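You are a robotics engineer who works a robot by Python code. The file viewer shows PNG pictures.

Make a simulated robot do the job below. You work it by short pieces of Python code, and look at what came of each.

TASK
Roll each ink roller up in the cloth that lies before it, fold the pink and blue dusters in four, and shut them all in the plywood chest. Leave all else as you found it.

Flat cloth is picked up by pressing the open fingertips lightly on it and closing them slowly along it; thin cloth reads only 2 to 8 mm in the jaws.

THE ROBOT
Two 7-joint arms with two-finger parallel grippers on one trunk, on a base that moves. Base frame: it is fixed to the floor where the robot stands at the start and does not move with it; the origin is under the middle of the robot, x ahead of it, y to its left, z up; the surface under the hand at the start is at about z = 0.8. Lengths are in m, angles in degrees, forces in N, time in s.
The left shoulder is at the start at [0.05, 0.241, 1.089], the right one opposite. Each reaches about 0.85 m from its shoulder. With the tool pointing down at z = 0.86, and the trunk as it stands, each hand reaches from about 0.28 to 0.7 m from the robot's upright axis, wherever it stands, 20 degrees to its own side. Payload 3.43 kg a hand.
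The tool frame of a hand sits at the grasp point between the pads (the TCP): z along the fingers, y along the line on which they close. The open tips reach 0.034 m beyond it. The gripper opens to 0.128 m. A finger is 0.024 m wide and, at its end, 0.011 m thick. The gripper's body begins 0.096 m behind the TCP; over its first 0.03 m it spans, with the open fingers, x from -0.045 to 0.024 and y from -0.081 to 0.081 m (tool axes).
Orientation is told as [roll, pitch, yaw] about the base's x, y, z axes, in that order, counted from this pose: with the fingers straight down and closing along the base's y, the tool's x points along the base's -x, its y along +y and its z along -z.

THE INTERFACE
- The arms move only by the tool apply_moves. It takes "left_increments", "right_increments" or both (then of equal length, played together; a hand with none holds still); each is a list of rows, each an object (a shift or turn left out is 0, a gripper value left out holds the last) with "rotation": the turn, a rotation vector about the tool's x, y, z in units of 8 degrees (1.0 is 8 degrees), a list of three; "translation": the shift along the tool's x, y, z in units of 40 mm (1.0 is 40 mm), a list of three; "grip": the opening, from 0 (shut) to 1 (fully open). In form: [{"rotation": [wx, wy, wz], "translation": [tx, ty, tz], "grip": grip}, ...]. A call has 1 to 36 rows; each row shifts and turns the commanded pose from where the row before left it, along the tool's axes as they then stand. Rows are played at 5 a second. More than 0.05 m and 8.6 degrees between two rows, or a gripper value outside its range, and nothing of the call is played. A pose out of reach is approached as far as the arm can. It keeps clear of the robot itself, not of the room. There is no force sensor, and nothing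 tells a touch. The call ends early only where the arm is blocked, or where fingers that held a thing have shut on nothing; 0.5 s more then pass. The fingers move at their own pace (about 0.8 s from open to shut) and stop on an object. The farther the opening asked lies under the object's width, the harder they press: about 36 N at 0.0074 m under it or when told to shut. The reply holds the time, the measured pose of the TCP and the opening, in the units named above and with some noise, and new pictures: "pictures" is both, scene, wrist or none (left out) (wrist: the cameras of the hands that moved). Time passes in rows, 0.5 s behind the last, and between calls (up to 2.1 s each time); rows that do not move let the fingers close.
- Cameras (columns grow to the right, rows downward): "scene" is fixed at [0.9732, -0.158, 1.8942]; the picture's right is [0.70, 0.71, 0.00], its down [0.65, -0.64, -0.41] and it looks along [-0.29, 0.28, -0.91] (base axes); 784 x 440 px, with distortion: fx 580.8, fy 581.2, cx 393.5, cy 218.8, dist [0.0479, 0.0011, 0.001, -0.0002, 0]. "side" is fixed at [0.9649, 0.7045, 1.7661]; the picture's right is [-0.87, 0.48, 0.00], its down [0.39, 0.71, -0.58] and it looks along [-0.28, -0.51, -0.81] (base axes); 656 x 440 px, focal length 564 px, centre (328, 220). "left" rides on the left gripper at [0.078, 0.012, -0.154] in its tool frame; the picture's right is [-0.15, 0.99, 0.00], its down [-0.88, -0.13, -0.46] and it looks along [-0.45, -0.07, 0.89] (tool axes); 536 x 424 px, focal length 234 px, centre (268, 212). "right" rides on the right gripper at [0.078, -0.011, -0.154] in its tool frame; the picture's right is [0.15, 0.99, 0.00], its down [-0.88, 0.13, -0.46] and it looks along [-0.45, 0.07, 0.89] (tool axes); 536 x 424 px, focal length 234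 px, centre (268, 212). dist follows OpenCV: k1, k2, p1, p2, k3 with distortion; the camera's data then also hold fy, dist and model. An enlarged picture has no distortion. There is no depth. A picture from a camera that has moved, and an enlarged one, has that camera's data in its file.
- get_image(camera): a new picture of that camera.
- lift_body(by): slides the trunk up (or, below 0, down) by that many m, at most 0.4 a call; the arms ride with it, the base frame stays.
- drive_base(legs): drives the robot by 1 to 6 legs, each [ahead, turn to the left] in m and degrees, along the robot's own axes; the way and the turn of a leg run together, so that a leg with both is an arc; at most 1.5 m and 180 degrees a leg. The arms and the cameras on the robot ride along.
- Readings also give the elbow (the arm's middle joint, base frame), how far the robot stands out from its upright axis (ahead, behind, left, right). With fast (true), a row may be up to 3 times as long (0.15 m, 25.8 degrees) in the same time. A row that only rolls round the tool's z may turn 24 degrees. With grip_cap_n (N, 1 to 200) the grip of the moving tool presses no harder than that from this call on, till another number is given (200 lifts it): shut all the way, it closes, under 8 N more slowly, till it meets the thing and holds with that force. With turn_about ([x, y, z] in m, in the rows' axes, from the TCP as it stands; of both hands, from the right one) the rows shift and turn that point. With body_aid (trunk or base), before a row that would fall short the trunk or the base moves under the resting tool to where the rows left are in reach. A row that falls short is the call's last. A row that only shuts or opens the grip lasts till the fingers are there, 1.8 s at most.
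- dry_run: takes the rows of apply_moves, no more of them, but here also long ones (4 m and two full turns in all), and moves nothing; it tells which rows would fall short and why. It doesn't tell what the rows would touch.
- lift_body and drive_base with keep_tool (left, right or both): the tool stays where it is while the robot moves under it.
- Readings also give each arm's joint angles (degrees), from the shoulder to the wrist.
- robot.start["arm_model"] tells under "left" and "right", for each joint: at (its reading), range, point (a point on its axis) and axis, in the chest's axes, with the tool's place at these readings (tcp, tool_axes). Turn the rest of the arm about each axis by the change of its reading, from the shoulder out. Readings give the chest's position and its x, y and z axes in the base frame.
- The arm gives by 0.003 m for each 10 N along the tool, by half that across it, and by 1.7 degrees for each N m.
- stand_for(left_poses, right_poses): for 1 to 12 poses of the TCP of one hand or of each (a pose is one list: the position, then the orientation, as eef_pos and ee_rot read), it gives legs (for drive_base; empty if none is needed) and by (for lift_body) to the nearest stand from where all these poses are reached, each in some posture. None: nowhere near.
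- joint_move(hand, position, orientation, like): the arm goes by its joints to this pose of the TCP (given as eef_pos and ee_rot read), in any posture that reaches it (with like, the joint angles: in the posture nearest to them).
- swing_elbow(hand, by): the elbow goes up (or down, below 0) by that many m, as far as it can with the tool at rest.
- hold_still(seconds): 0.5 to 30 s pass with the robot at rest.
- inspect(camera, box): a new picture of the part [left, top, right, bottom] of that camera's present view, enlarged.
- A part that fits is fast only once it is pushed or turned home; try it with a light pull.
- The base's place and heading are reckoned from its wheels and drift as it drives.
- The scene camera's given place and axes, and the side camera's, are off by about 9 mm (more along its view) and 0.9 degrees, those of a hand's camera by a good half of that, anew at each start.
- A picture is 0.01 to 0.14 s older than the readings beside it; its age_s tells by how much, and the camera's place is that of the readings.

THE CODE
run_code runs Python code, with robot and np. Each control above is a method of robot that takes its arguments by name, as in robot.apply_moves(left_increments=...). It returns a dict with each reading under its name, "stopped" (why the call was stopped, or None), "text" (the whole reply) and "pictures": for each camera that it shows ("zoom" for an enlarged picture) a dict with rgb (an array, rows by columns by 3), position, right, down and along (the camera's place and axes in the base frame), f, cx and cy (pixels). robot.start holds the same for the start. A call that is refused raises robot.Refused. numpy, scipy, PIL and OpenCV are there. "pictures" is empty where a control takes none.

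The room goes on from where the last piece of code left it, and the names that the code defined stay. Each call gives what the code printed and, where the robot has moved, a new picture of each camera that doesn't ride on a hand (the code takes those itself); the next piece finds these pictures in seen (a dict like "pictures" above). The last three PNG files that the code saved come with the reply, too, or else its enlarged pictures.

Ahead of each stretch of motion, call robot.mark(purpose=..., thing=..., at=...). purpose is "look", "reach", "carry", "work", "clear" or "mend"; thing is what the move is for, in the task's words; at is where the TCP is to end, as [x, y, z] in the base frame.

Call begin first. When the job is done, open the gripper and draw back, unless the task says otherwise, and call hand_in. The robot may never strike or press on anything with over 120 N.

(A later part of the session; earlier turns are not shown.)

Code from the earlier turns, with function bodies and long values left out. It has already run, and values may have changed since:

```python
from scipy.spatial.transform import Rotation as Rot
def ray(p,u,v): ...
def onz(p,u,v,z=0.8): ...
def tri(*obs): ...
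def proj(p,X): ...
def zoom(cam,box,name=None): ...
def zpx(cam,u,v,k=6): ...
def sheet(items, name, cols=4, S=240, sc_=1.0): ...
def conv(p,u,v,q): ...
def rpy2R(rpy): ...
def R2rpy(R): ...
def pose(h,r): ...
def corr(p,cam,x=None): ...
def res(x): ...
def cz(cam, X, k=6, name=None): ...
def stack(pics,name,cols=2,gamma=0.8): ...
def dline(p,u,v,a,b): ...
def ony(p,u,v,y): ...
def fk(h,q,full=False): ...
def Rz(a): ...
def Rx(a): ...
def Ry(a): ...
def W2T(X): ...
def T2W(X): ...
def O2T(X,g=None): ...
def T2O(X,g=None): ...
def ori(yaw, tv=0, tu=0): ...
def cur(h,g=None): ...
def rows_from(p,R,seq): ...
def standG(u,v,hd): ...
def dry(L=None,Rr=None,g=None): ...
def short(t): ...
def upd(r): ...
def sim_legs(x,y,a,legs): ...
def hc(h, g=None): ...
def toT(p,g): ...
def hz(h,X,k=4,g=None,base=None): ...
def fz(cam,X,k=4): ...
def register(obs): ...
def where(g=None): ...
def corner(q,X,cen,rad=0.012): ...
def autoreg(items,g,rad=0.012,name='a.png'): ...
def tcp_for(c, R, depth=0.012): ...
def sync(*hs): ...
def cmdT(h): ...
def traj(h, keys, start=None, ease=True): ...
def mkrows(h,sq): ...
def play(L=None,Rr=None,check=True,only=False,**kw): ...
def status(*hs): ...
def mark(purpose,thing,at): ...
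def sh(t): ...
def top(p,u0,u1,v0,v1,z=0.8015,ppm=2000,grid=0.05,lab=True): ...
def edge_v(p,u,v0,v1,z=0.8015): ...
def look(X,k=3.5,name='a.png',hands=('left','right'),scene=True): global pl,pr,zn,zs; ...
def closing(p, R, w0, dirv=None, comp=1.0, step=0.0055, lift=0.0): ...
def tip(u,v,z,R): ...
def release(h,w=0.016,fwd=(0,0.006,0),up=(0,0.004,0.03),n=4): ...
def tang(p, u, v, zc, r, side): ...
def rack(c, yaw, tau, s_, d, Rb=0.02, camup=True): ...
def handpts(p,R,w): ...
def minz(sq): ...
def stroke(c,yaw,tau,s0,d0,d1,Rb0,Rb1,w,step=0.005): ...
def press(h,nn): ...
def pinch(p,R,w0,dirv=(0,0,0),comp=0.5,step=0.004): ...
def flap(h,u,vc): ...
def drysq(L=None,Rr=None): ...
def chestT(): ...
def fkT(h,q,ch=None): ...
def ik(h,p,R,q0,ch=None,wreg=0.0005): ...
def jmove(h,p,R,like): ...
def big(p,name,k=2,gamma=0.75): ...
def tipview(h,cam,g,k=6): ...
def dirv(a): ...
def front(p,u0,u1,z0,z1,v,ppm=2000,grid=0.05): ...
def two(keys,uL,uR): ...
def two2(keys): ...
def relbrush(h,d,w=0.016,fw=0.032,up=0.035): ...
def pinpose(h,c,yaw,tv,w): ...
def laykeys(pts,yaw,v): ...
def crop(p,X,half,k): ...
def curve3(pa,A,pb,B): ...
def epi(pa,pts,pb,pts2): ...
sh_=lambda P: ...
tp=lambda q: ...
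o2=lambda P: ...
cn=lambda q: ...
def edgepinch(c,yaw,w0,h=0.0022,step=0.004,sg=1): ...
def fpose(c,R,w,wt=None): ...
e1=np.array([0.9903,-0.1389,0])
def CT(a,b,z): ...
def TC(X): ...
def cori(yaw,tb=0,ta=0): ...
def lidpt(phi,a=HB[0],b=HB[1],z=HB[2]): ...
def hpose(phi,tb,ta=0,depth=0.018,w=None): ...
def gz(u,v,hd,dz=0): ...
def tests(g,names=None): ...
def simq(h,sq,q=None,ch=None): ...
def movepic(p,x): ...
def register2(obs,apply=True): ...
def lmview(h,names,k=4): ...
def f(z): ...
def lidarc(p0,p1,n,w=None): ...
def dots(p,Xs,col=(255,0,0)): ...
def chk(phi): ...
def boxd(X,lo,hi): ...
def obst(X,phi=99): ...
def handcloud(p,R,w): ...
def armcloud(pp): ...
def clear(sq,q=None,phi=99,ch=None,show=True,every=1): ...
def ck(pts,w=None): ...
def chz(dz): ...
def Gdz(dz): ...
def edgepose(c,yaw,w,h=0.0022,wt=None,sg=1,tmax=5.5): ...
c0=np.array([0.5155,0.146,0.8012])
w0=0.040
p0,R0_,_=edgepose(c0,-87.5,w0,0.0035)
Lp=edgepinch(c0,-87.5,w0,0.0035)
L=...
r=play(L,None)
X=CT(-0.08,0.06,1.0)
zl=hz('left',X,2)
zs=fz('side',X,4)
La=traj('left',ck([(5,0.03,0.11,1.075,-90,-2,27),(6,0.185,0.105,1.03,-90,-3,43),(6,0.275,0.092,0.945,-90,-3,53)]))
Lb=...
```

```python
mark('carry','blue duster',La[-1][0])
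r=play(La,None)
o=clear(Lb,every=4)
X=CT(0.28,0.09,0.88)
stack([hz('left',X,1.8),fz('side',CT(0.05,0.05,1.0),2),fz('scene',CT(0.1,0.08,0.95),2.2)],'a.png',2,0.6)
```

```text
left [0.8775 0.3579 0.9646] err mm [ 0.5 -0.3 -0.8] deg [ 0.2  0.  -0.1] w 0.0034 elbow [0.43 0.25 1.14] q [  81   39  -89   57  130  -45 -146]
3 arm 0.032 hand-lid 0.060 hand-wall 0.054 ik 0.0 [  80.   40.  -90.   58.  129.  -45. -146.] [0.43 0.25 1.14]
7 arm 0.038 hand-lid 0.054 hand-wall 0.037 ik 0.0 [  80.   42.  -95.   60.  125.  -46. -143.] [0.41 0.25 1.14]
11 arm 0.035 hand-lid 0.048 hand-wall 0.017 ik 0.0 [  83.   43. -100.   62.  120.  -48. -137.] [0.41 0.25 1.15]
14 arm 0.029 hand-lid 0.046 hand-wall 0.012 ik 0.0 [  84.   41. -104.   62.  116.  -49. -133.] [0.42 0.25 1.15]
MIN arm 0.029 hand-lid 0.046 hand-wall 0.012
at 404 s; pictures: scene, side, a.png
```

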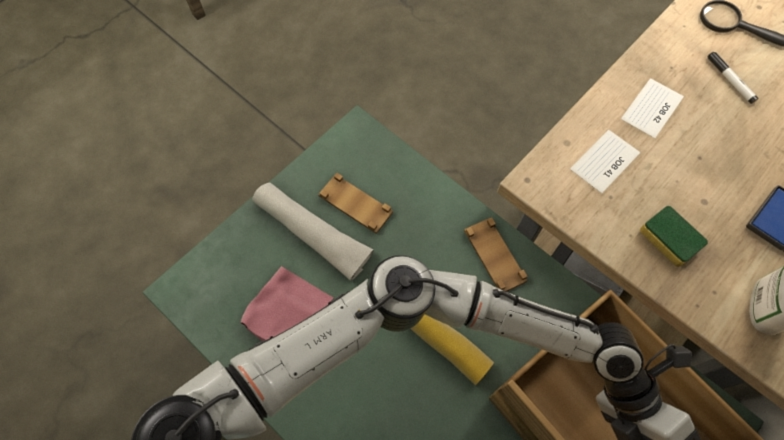

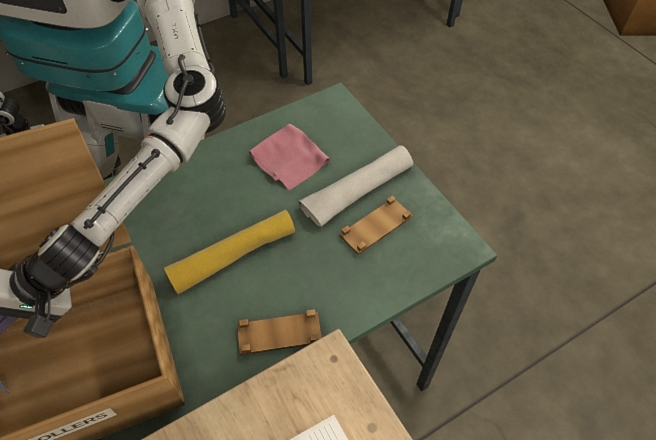

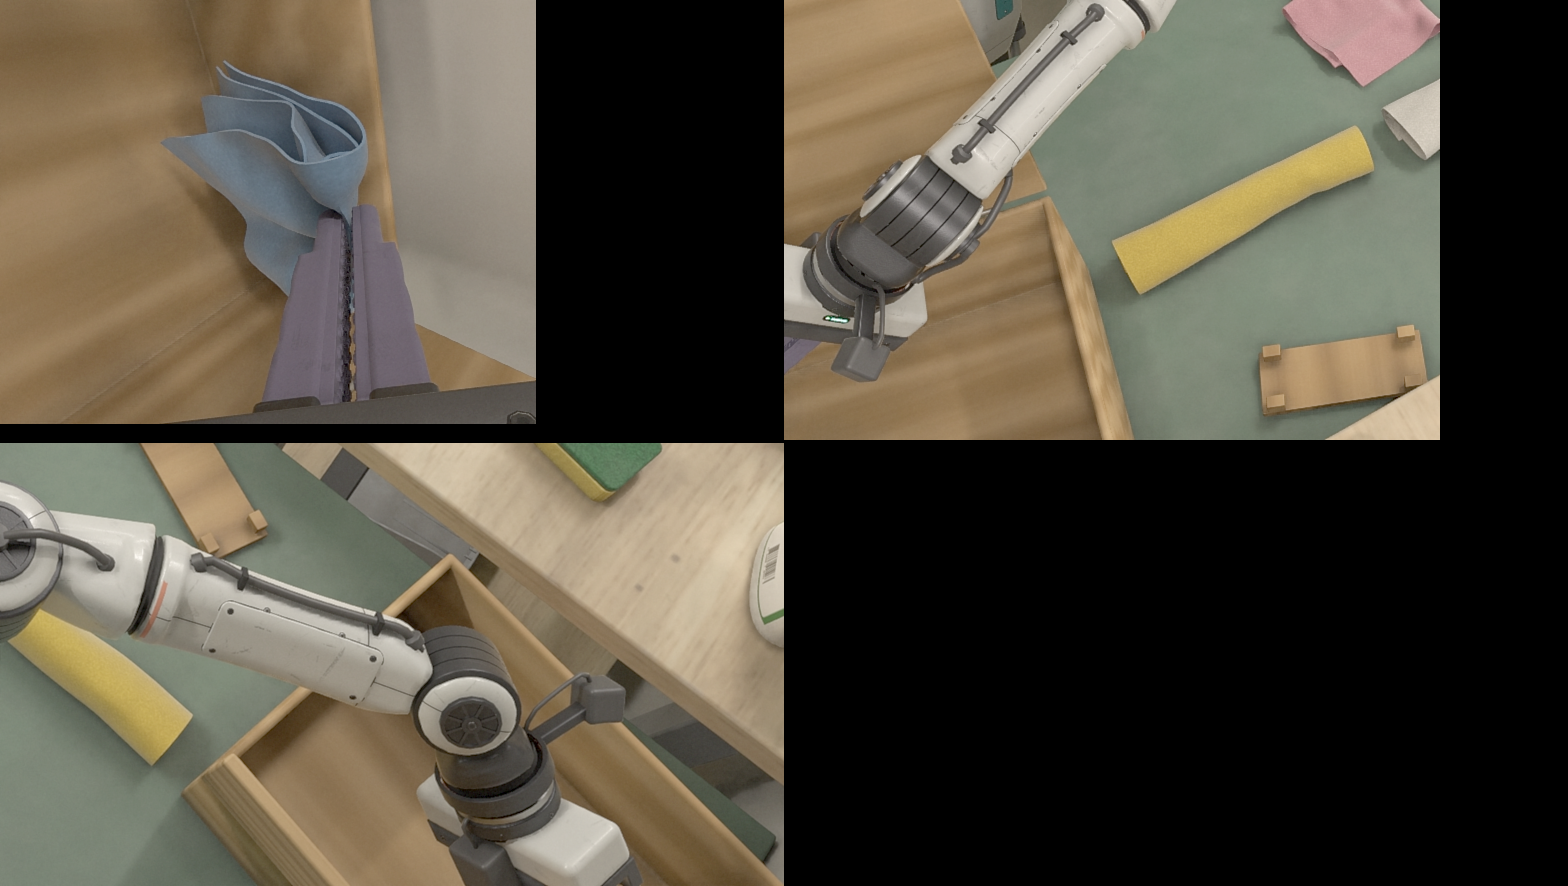

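```python
zl=hz('left',X,1.8);zs=fz('side',CT(0.25,0.15,0.84),6)
stack([zl,zs],'a.png',2,0.6)
for z in (0.82,0.835,0.85): print(z,TC(onz(zl,162,142,z)),TC(onz(zl,204,97,z)),TC(onz(zl,224,63,z)))
```

```text
0.82 [0.2663 0.1323 0.82  ] [0.303  0.1491 0.82  ] [0.3248 0.1648 0.82  ]
0.835 [0.2583 0.1352 0.835 ] [0.2928 0.1509 0.835 ] [0.3132 0.1656 0.835 ]
0.85 [0.2504 0.138  0.85  ] [0.2825 0.1527 0.85  ] [0.3016 0.1664 0.85  ]
at 404 s; pictures: a.png
```

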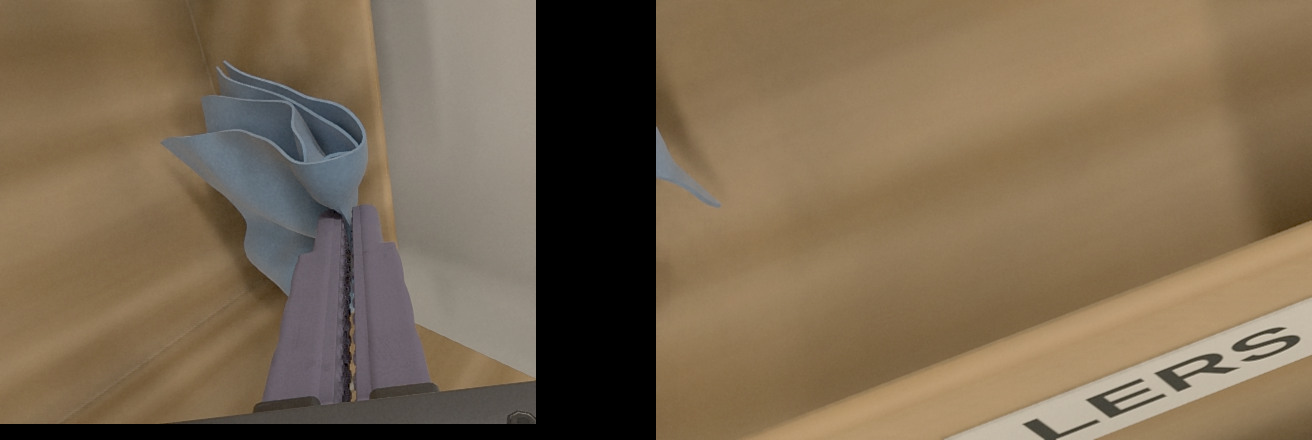

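```python
c_,e_=tri((zl,162,142),(zs,720-656,205));print(TC(c_),e_)
Lb=traj('left',ck([(4,0.268,0.092,0.921,-90,-3,50),(4,0.235,0.09,0.906,-90,-3,42),(4,0.198,0.088,0.884,-90,-2,33),(3,0.174,0.087,0.857,-90,-1,27),(3,0.162,0.087,0.829,-90,0,23)]))
o=clear(Lb,every=3);print(drysq(Lb,None))
```

```text
[0.2637 0.1333 0.8239] [0.0004863742366316187, 0.00048637423663186154]
2 arm 0.029 hand-lid 0.064 hand-wall 0.042 ik 0.0 [  81.   38.  -90.   56.  129.  -46. -146.] [0.44 0.25 1.14]
5 arm 0.031 hand-lid 0.062 hand-wall 0.057 ik 0.0 [  82.   39.  -93.   57.  127.  -47. -143.] [0.43 0.25 1.15]
8 arm 0.035 hand-lid 0.060 hand-wall 0.062 ik 0.0 [  86.   40.  -97.   60.  123.  -50. -138.] [0.43 0.25 1.16]
11 arm 0.034 hand-lid 0.056 hand-wall 0.050 ik 0.0 [  88.   41. -102.   62.  118.  -53. -133.] [0.42 0.25 1.17]
14 arm 0.030 hand-lid 0.050 hand-wall 0.032 ik 0.0 [  89.   41. -105.   63.  115.  -53. -129.] [0.42 0.25 1.17]
17 arm 0.023 hand-lid 0.044 hand-wall 0.019 ik 0.0 [  88.   40. -108.   63.  112.  -53. -127.] [0.43 0.25 1.17]
MIN arm 0.023 hand-lid 0.044 hand-wall 0.019
every row is in reach
at 404 s; pictures: scene, side
```

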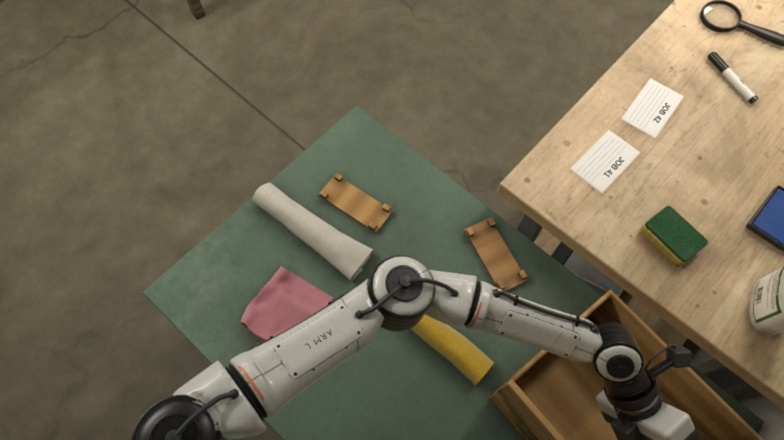

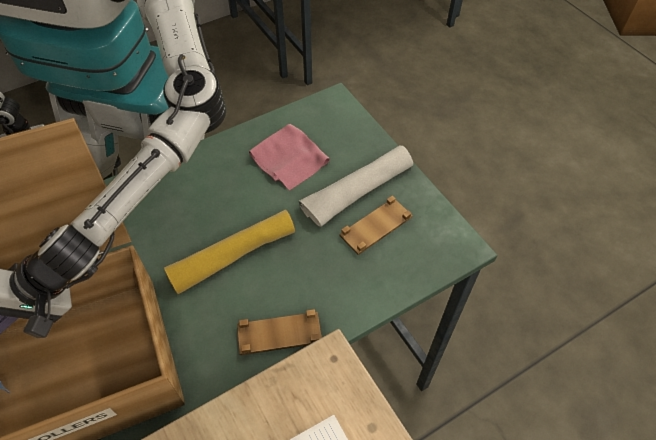

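```python
Lb=traj('left',ck([(3,0.265,0.092,0.927,-90,-3,50),(4,0.228,0.09,0.919,-90,-3,41),(4,0.197,0.088,0.901,-90,-2,33)]))
o=clear(Lb,every=12)
mark('carry','blue duster',Lb[-1][0])
r=play(Lb,None)
X=CT(0.24,0.09,0.85)
zl=hz('left',X,1.8);zs=fz('side',CT(0.22,0.13,0.84),5)
stack([zl,zs],'a.png',2,0.6)
```

```text
10 arm 0.037 hand-lid 0.058 hand-wall 0.059 ik 0.0 [  90.   42. -101.   63.  118.  -54. -132.] [0.42 0.25 1.18]
MIN arm 0.031 hand-lid 0.058 hand-wall 0.042
left [0.8079 0.3631 0.9291] err mm [ 0.2 -0.2 -0.4] deg [-0.  0.  0.] w 0.0034 elbow [0.42 0.25 1.18] q [  90   42 -102   63  118  -54 -132]
at 407 s; pictures: scene, side, a.png
```

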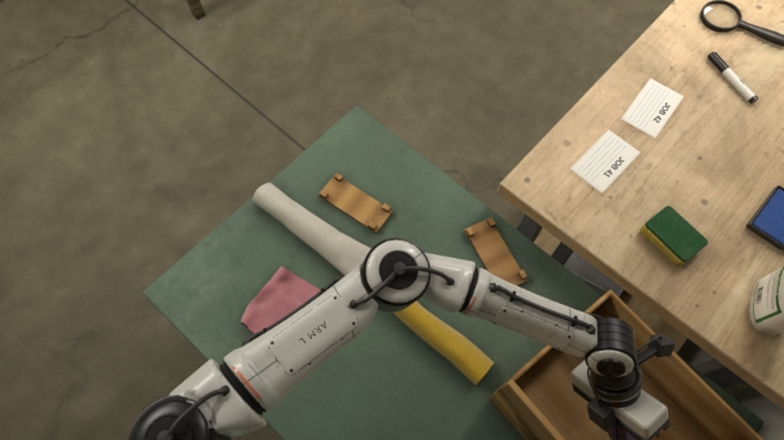

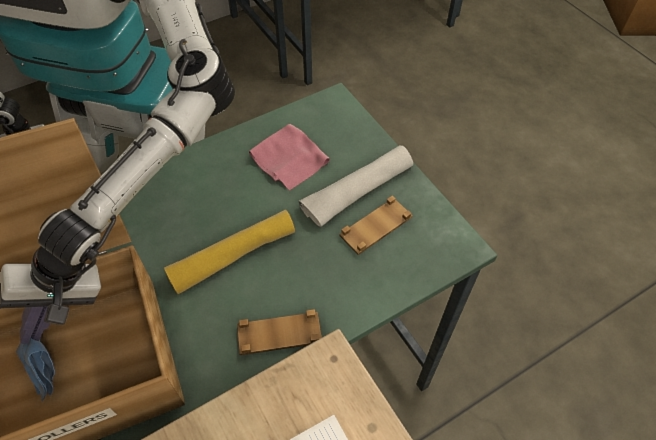

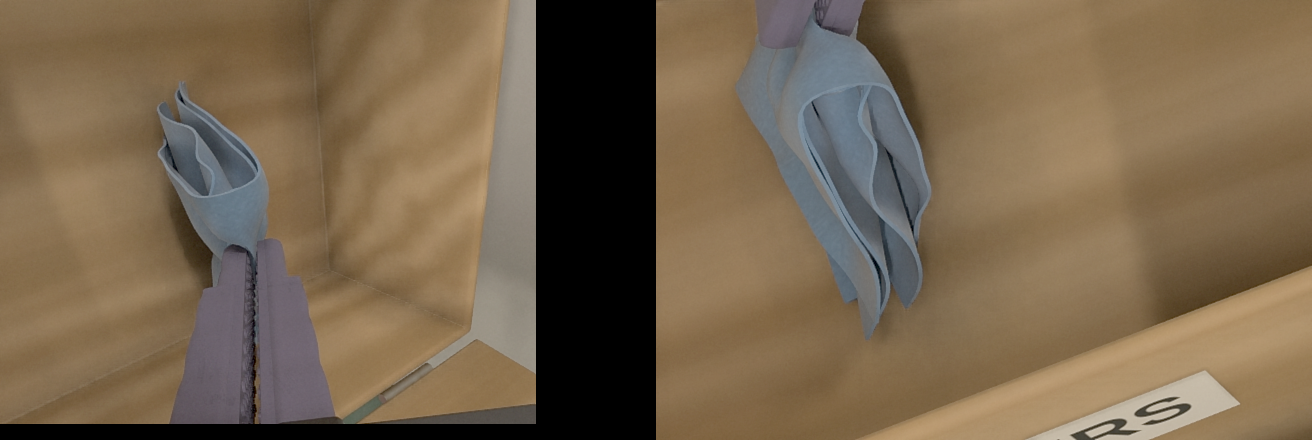

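```python
for a_,b_ in (((868-656,339),(183,81)),((908-656,308),(166,103)),((850-656,301),(172,165)),((915-656,238),(162,149))): 
    c_,e_=tri((zs,*a_),(zl,*b_));print(TC(c_),round(e_[0],4),TC(onz(zs,*a_,0.811)),TC(onz(zl,*b_,0.811)))
zl2=hz('left',CT(0.215,0.13,0.83),5)
stack([zl2,fz('side',CT(0.22,0.1,0.84),6)],'a.png',2,0.55)
```

```text
[0.2181 0.1662 0.8166] 0.0003 [0.2203 0.1634 0.811 ] [0.2204 0.1661 0.811 ]
[0.2075 0.1569 0.8094] 0.0004 [0.2065 0.1578 0.811 ] [0.2073 0.1569 0.811 ]
[0.247  0.1044 0.7183] 0.0091 [0.2244 0.1477 0.811 ] [0.2019 0.1236 0.811 ]
[0.2004 0.1332 0.8091] 0.0013 [0.2012 0.1338 0.811 ] [0.1983 0.1337 0.811 ]
at 407 s; pictures: a.png
```

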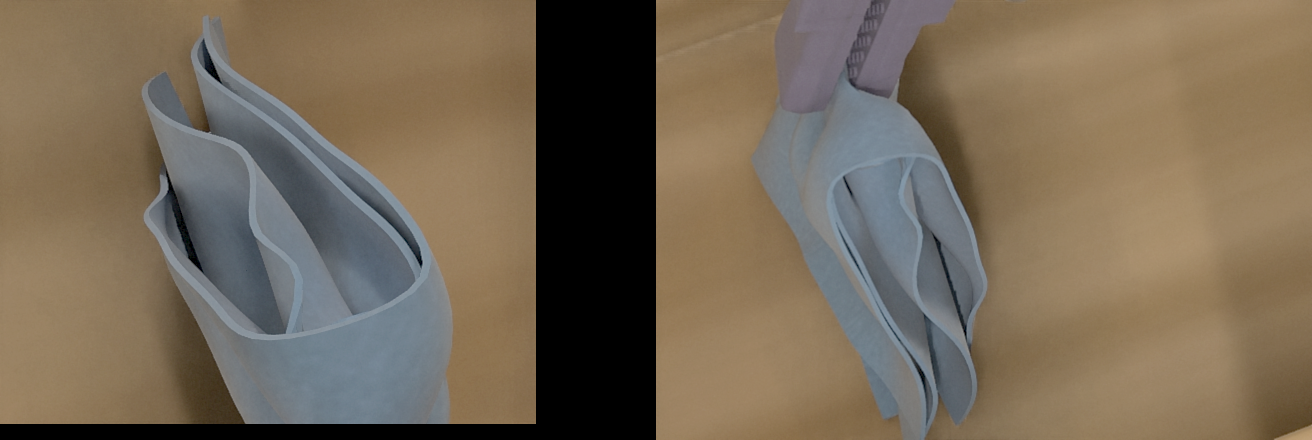

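```python
Lb=traj('left',ck([(4,0.158,0.088,0.878,-90,-2,26),(4,0.112,0.087,0.853,-90,-1,19),(4,0.07,0.086,0.836,-90,0,13),(3,0.046,0.086,0.826,-90,0,9)]))
o=clear(Lb,every=4)
if min(min(x[:3]) for x in o)>0.008:
    mark('carry','blue duster',Lb[-1][0])
    r=play(Lb,None)
    X=CT(0.09,0.09,0.82)
    zl=hz('left',X,1.6);zs=fz('side',X,4);zn=fz('scene',X,4)
    stack([zl,zs,zn],'a.png',2,0.55)
```

```text
3 arm 0.042 hand-lid 0.056 hand-wall 0.032 ik 0.0 [  91.   43. -105.   65.  115.  -57. -129.] [0.41 0.25 1.18]
7 arm 0.045 hand-lid 0.050 hand-wall 0.018 ik 0.0 [  93.   46. -109.   68.  111.  -59. -126.] [0.4  0.25 1.19]
11 arm 0.047 hand-lid 0.045 hand-wall 0.019 ik 0.0 [  94.   48. -113.   72.  107.  -61. -124.] [0.38 0.26 1.19]
14 arm 0.048 hand-lid 0.044 hand-wall 0.001 ik 0.0 [  94.   49. -115.   72.  105.  -63. -123.] [0.38 0.26 1.19]
MIN arm 0.038 hand-lid 0.044 hand-wall 0.001
at 407 s; pictures: none, as the robot has not moved
```

```python
Lb=traj('left',ck([(4,0.158,0.088,0.878,-90,-2,25),(4,0.112,0.087,0.853,-90,-1,17),(4,0.07,0.086,0.836,-90,0,9),(3,0.047,0.086,0.826,-90,0,2)]))
o=clear(Lb,every=4)
if min(min(x[:3]) for x in o)>0.008:
    mark('carry','blue duster',Lb[-1][0])
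    r=play(Lb,None)
    X=CT(0.09,0.09,0.82)
    zl=hz('left',X,1.6);zs=fz('side',X,4);zn=fz('scene',X,4)
    stack([zl,zs,zn],'a.png',2,0.55)
```

```text
3 arm 0.040 hand-lid 0.057 hand-wall 0.035 ik 0.0 [  92.   42. -106.   64.  115.  -58. -129.] [0.42 0.25 1.18]
7 arm 0.041 hand-lid 0.051 hand-wall 0.021 ik 0.0 [  93.   44. -110.   67.  110.  -61. -125.] [0.41 0.25 1.19]
11 arm 0.039 hand-lid 0.046 hand-wall 0.024 ik 0.0 [  95.   45. -114.   69.  106.  -64. -122.] [0.4  0.25 1.19]
14 arm 0.033 hand-lid 0.045 hand-wall 0.015 ik 0.0 [  95.   42. -117.   67.  104.  -68. -121.] [0.41 0.25 1.19]
MIN arm 0.033 hand-lid 0.045 hand-wall 0.015
left [0.6767 0.3782 0.859 ] err mm [ 0.9 -0.4 -1. ] deg [-0.1  0.  -0.1] w 0.0034 elbow [0.42 0.25 1.2 ] q [  95   42 -117   67  104  -68 -121]
at 410 s; pictures: scene, side, a.png
```

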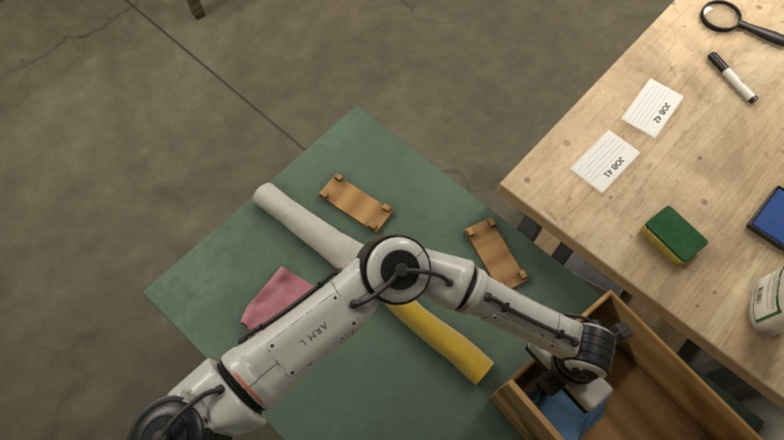

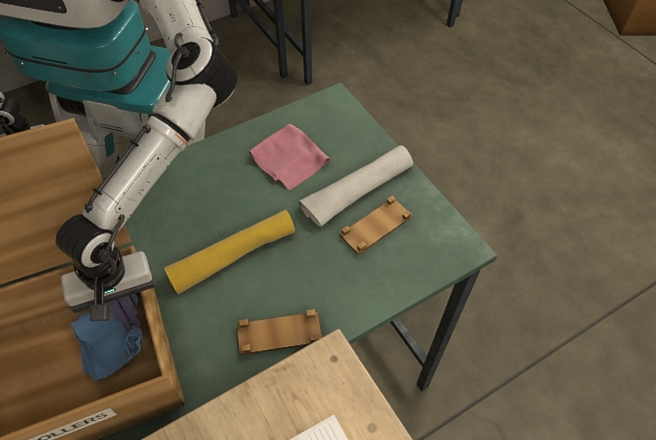

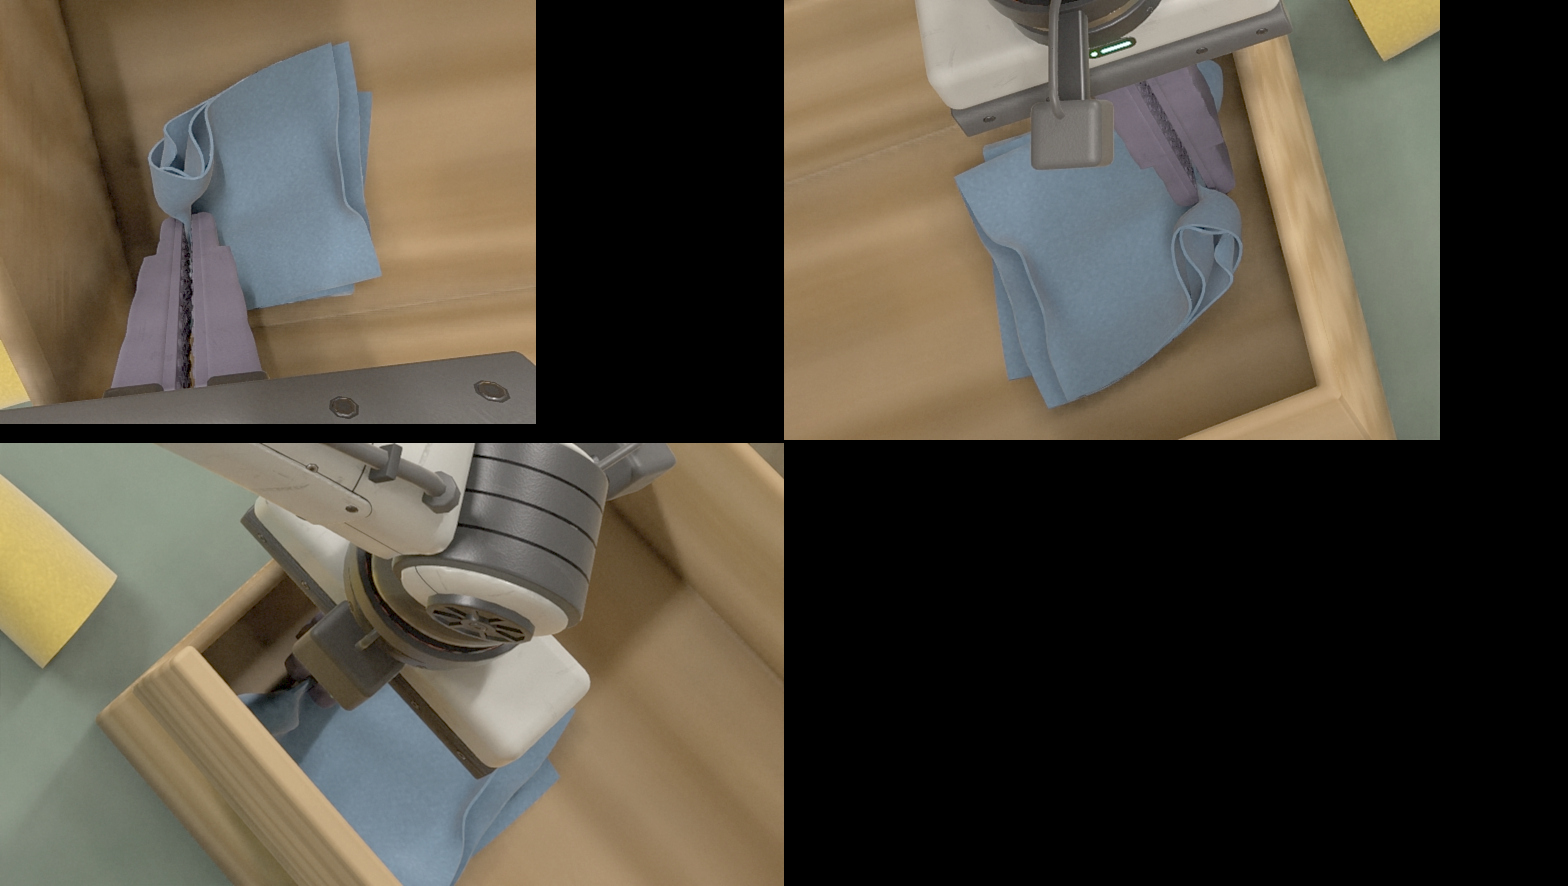

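```python
p,R=cmdT('left')[:2]
L=[(p,R,0.012),(p+0.001*e1,R,0.017),(p+0.001*e1+[0,0,0.002],R,0.017)]
L+=traj('left',ck([(4,0.046,0.086,0.865,-90,0,2),(6,0.03,0.09,0.975,-90,0,4),(5,-0.05,0.085,1.0,-86,0,4)],0.017),start=L[-1])
o=clear(L,every=6)
if min(min(x[:3]) for x in o)>0.005:
    mark('clear','blue duster',L[-1][0])
    r=play(L,None)
    X=CT(0.09,0.09,0.82)
    zl=hz('left',X,2.5);zs=fz('side',X,4);zn=fz('scene',X,4)
    pk=[0.235,0.16,0.81];zs2=fz('side',pk,6);zn2=fz('scene',pk,6)
    stack([zl,zs,zn,top(zs,0.6,0.85,0.28,0.5,z=0.815)],'a.png',2,0.55)
    stack([zs2,zn2,top(zs2,0.13,0.35,0.05,0.27,z=0.806),top(zn2,0.13,0.35,0.05,0.27,z=0.806)],'b.png',2,0.7)
```

```text
5 arm 0.037 hand-lid 0.049 hand-wall 0.007 ik 0.0 [  98.   43. -117.   69.  105.  -71. -121.] [0.41 0.25 1.21]
11 arm 0.064 hand-lid 0.070 hand-wall 0.030 ik 0.0 [ 110.   47. -114.   71.  108.  -82. -122.] [0.38 0.25 1.25]
17 arm 0.114 hand-lid 0.081 hand-wall 0.075 ik 0.0 [ 118.   60. -115.   80.  105.  -89. -122.] [0.31 0.24 1.25]
MIN arm 0.033 hand-lid 0.045 hand-wall 0.007
left [0.5785 0.3908 1.0333] err mm [ 0.  -0.4 -0.6] deg [ 0.3 -0.2  0. ] w 0.0173 elbow [0.3  0.24 1.25] q [ 117   61 -114   81  105  -89 -121]
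at 419 s; pictures: scene, side, a.png, b.png
```

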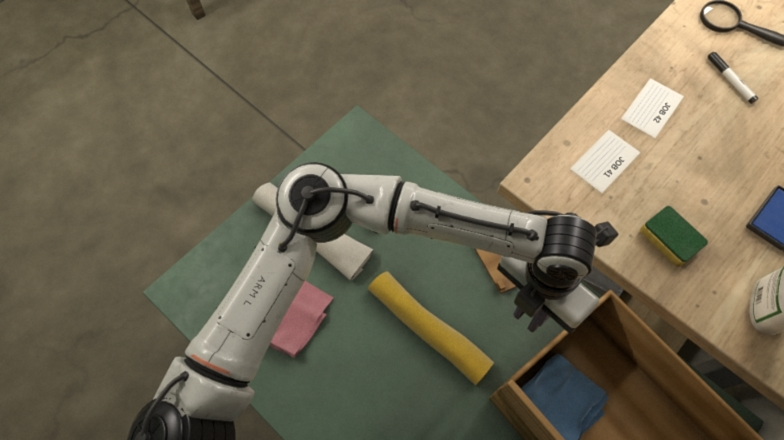

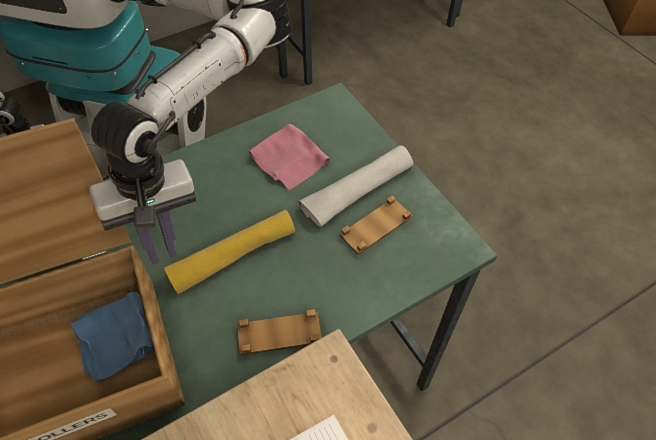

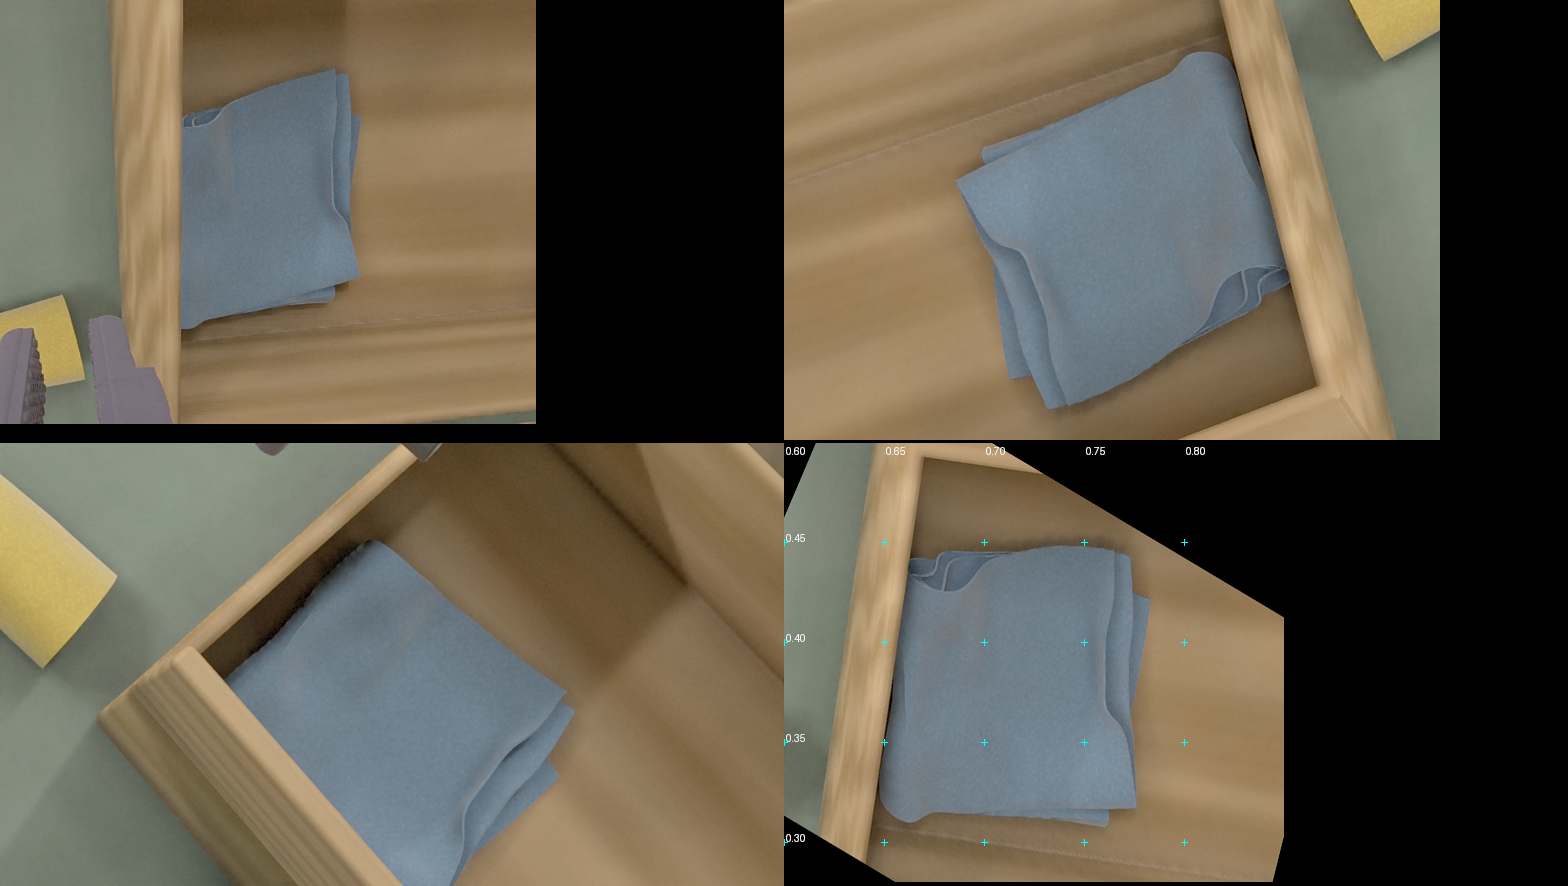

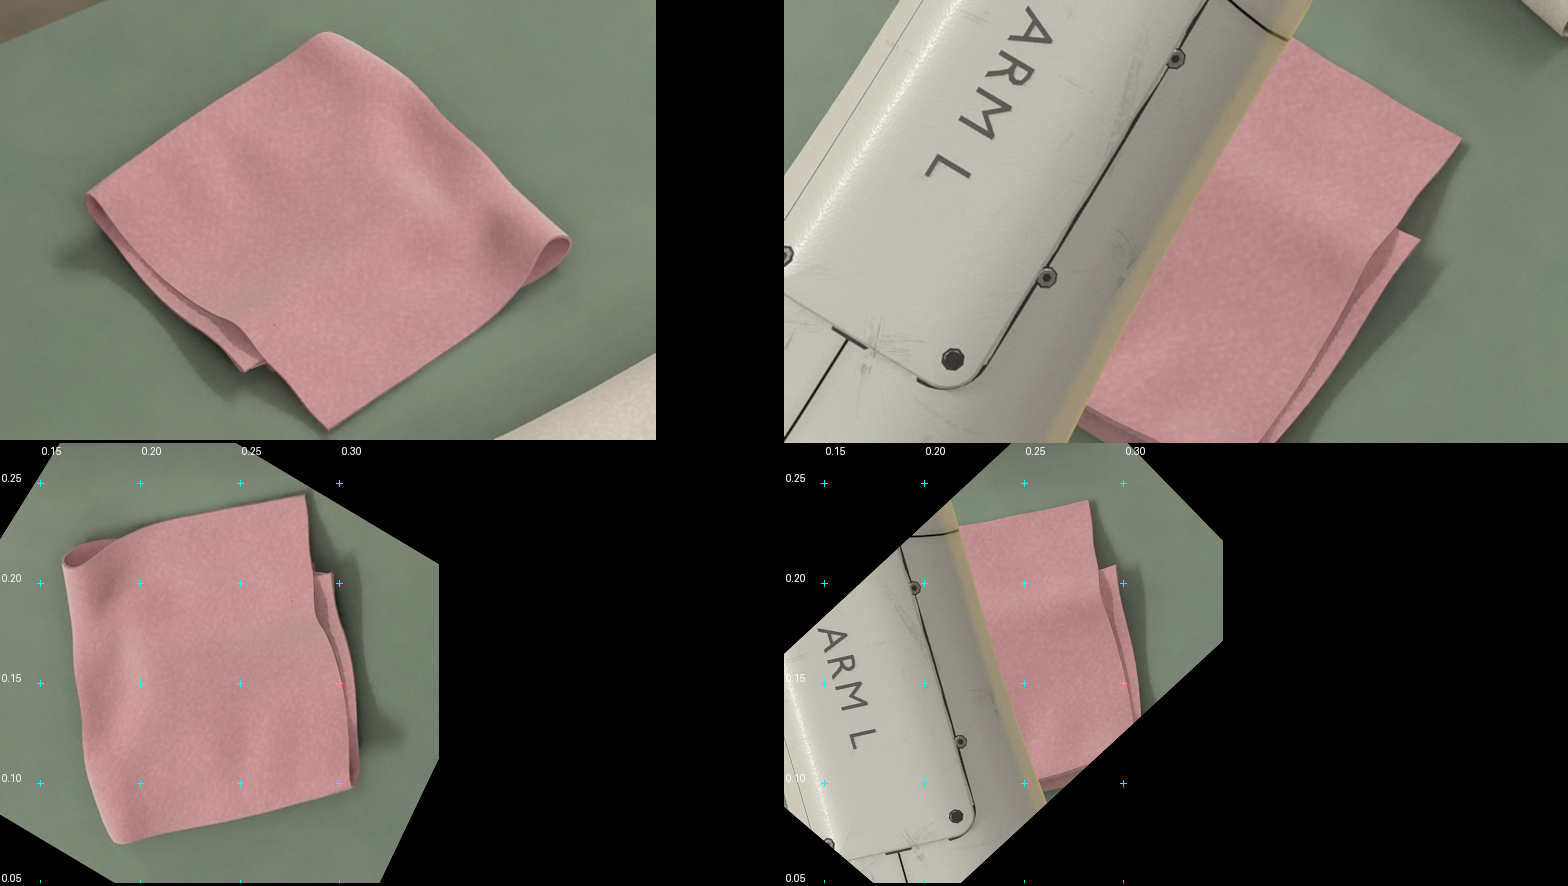

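```python
Rp=ori(-80,0,3)
L=traj('left',[(7,tip(0.42,0.33,0.96,ori(-88,0,3)),ori(-88,0,3),0.03),(7,tip(0.26,0.225,0.90,ori(-83,0,3)),ori(-83,0,3),0.04),(5,tip(0.188,0.153,0.85,Rp),Rp,0.042)])
c0=np.array([0.2094,0.1546,0.8012])
ex=[edgepose(c0,-80,0.042,0.0035)]+edgepinch(c0,-80,0.042,0.0035)
o=clear(L+ex,every=5);print(drysq(L+ex,None))
```

```text
4 arm 0.141 hand-lid 0.089 hand-wall 0.134 ik 0.0 [ 123.   83. -115.  101.   97.  -94. -117.] [0.2  0.2  1.21]
9 arm 0.231 hand-lid 0.191 hand-wall 0.241 ik 0.0 [ 123.  112. -109.  118.   87. -104. -122.] [0.12 0.1  1.12]
14 arm 0.333 hand-lid 0.304 hand-wall 0.324 ik 0.0 [ 117.  140. -102.  128.   80. -105. -139.] [ 0.09 -0.04  1.08]
19 arm 0.333 hand-lid 0.380 hand-wall 0.385 ik 0.0 [  68.  143. -113.  125.   87.  -48. -145.] [ 0.08 -0.07  1.26]
24 arm 0.333 hand-lid 0.376 hand-wall 0.381 ik 0.0 [  69.  143. -114.  125.   88.  -48. -146.] [ 0.08 -0.07  1.26]
29 arm 0.333 hand-lid 0.366 hand-wall 0.371 ik 0.0 [  69.  142. -113.  127.   88.  -48. -144.] [ 0.08 -0.06  1.26]
30 arm 0.333 hand-lid 0.365 hand-wall 0.370 ik 0.0 [  69.  142. -113.  127.   87.  -48. -144.] [ 0.08 -0.06  1.26]
MIN arm 0.114 hand-lid 0.078 hand-wall 0.078
every row is in reach
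at 419 s; pictures: scene, side
```

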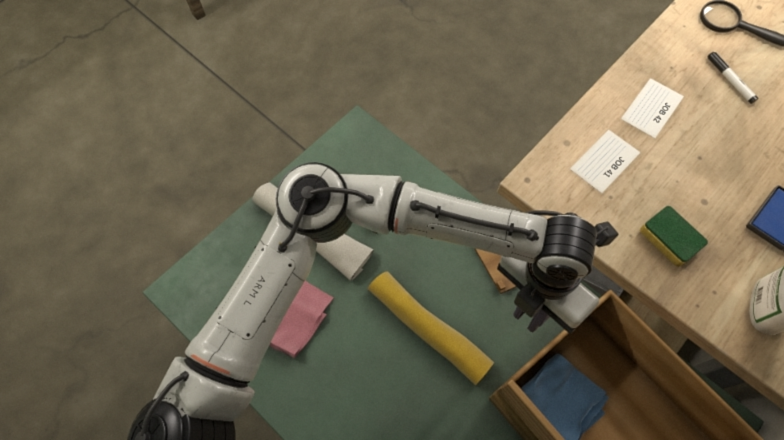

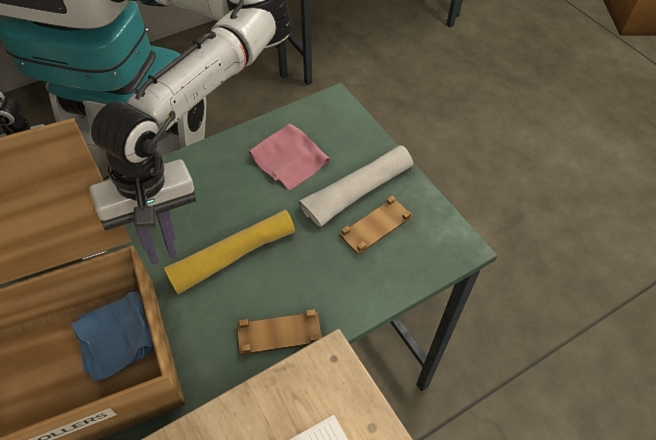

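```python
mark('reach','pink duster',L[-1][0])
r=play(L,None)
pk=[0.21,0.155,0.81]
pl=hz('left',pk,1.8);zs=fz('side',pk,6)
stack([pl,zs,top(pl,0.13,0.35,0.05,0.27,z=0.808),top(zs,0.13,0.35,0.05,0.27,z=0.808)],'a.png',2,0.7)
```

```text
left [0.1872 0.1533 0.8826] err mm [ 0.9  0.3 -1.4] deg [-0.2 -0.1  0. ] w 0.0413 elbow [ 0.09 -0.08  1.29] q [  63  146 -102  129   95  -54 -147]
at 424 s; pictures: scene, side, a.png
```

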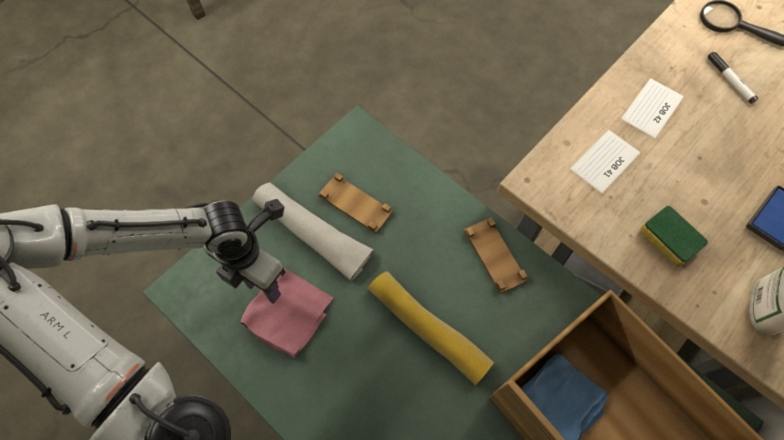

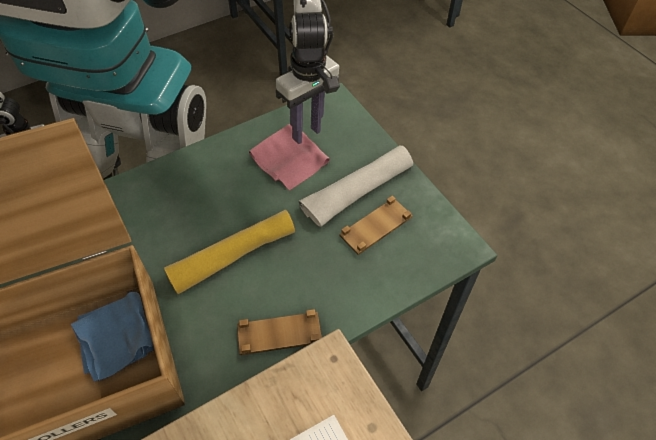

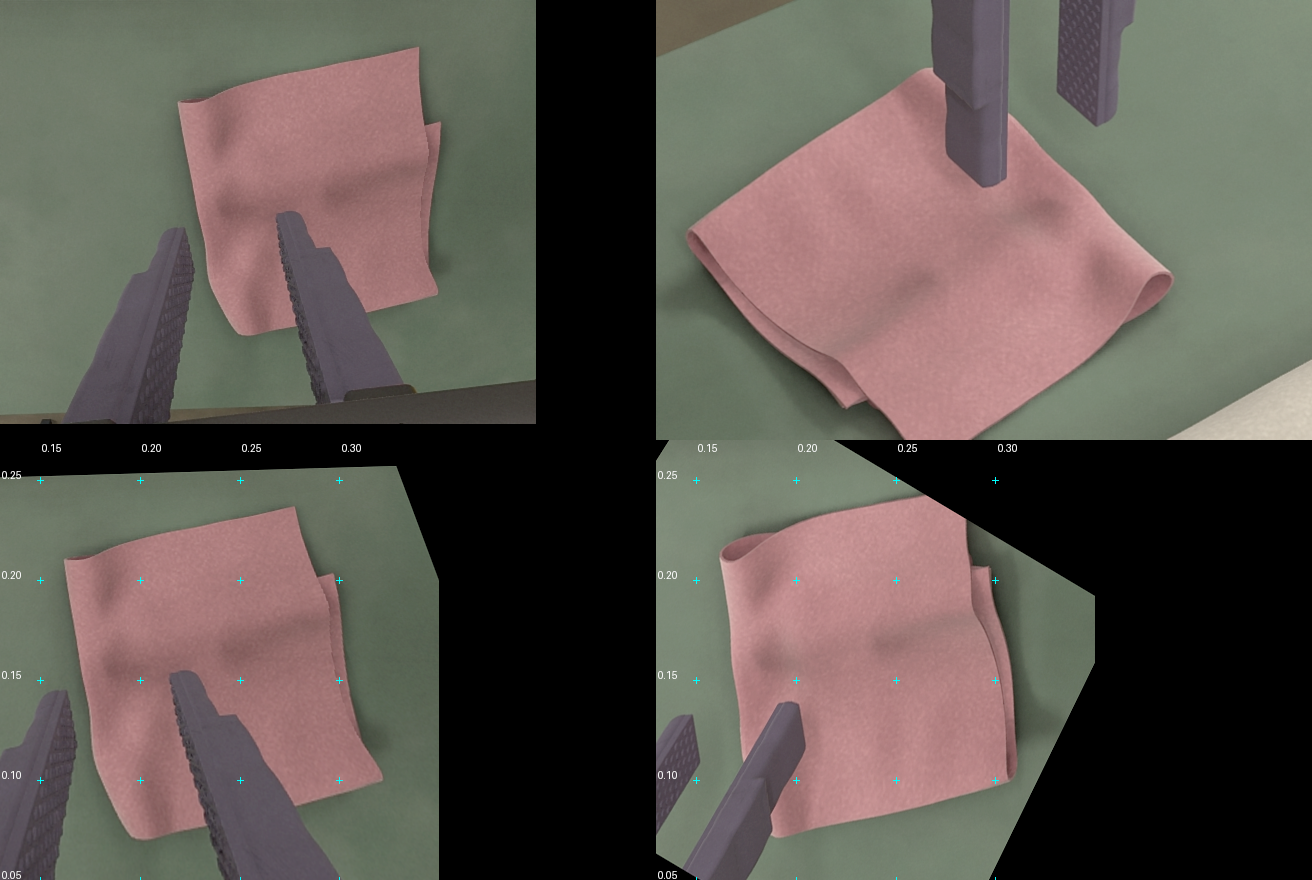

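```python
c0=np.array([0.2105,0.1535,0.8012]);w0=0.042
p0,R0_,_=edgepose(c0,-80,w0,0.0035)
L=traj('left',[(4,p0+[0,0,0.01],R0_,w0),(3,p0,R0_,w0)]);Lp=edgepinch(c0,-80,w0,0.0035)
print(drysq(L+Lp,None))
mark('reach','pink duster',p0)
r=play(L,None)
if r is not None:
    r=play(Lp,None)
    pl=hz('left',[0.21,0.165,0.81],2.5);zs=fz('side',[0.23,0.16,0.81],6)
    stack([pl,zs],'a.png',2,0.7)
```

```text
every row is in reach
left [0.1828 0.1486 0.836 ] err mm [0.6 0.1 2.6] deg [-0.   0.2  0.1] w 0.0413 elbow [ 0.09 -0.04  1.3 ] q [  58  139 -111  126   91  -39 -145]
left [0.1994 0.1516 0.8367] err mm [-0.6 -0.   1.4] deg [ 0.1 -0.2  0.2] w 0.0048 elbow [ 0.09 -0.03  1.29] q [  58  139 -111  127   92  -39 -144]
at 428 s; pictures: scene, side, a.png
```

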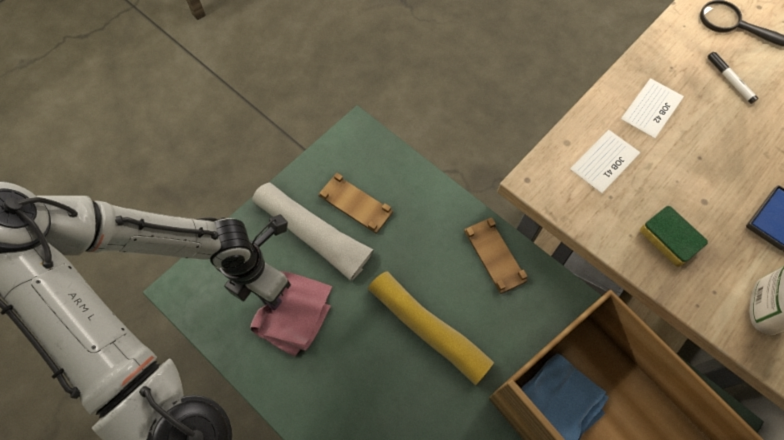

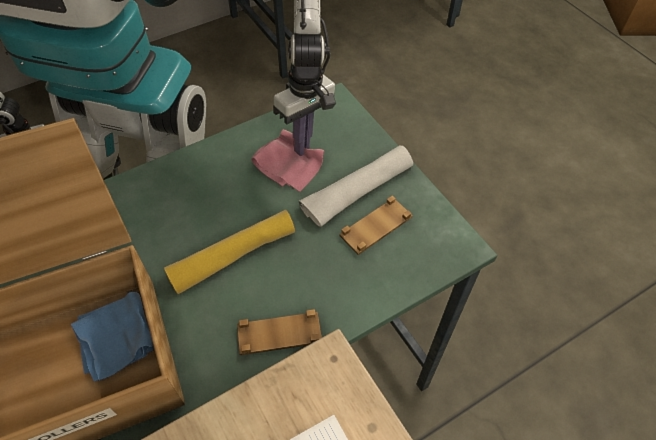

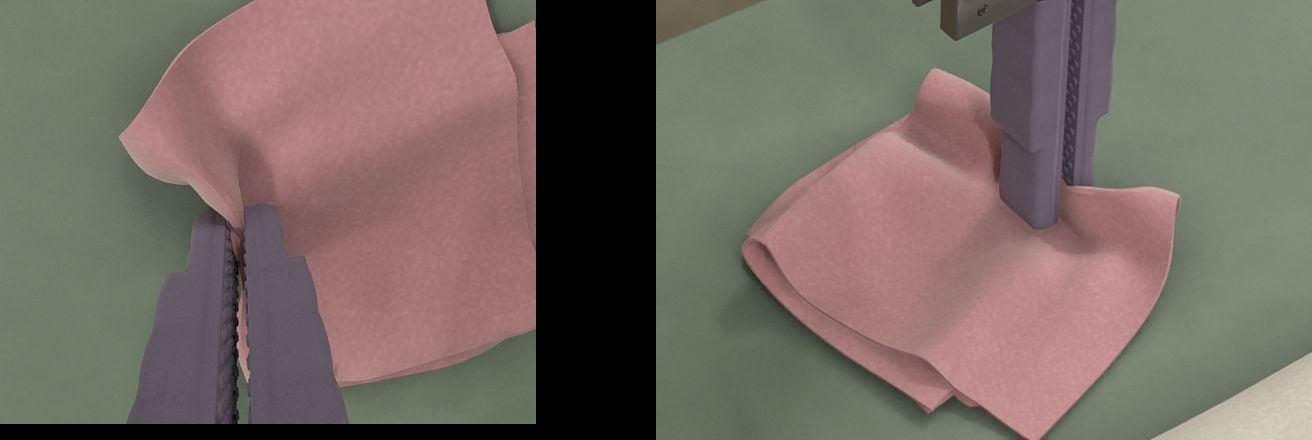

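```python
Rq=ori(-82,0,3)
L=traj('left',[(4,tip(0.22,0.157,0.85,Rq),Rq,None),(4,tip(0.255,0.18,0.90,Rq),Rq,None)])
mark('carry','pink duster',L[-1][0])
r=play(L,None)
pk=[0.26,0.18,0.85]
stack([hz('left',pk,2.2),fz('side',pk,6),fz('scene',pk,6)],'a.png',2,0.7)
```

```text
left [0.2538 0.1799 0.9327] err mm [ 0.6 -0.1 -1.3] deg [ 0.1  0.1 -0.1] w 0.0043 elbow [ 0.1  -0.04  1.32] q [  53  142  -83  135  103  -56 -136]
at 430 s; pictures: scene, side, a.png
```

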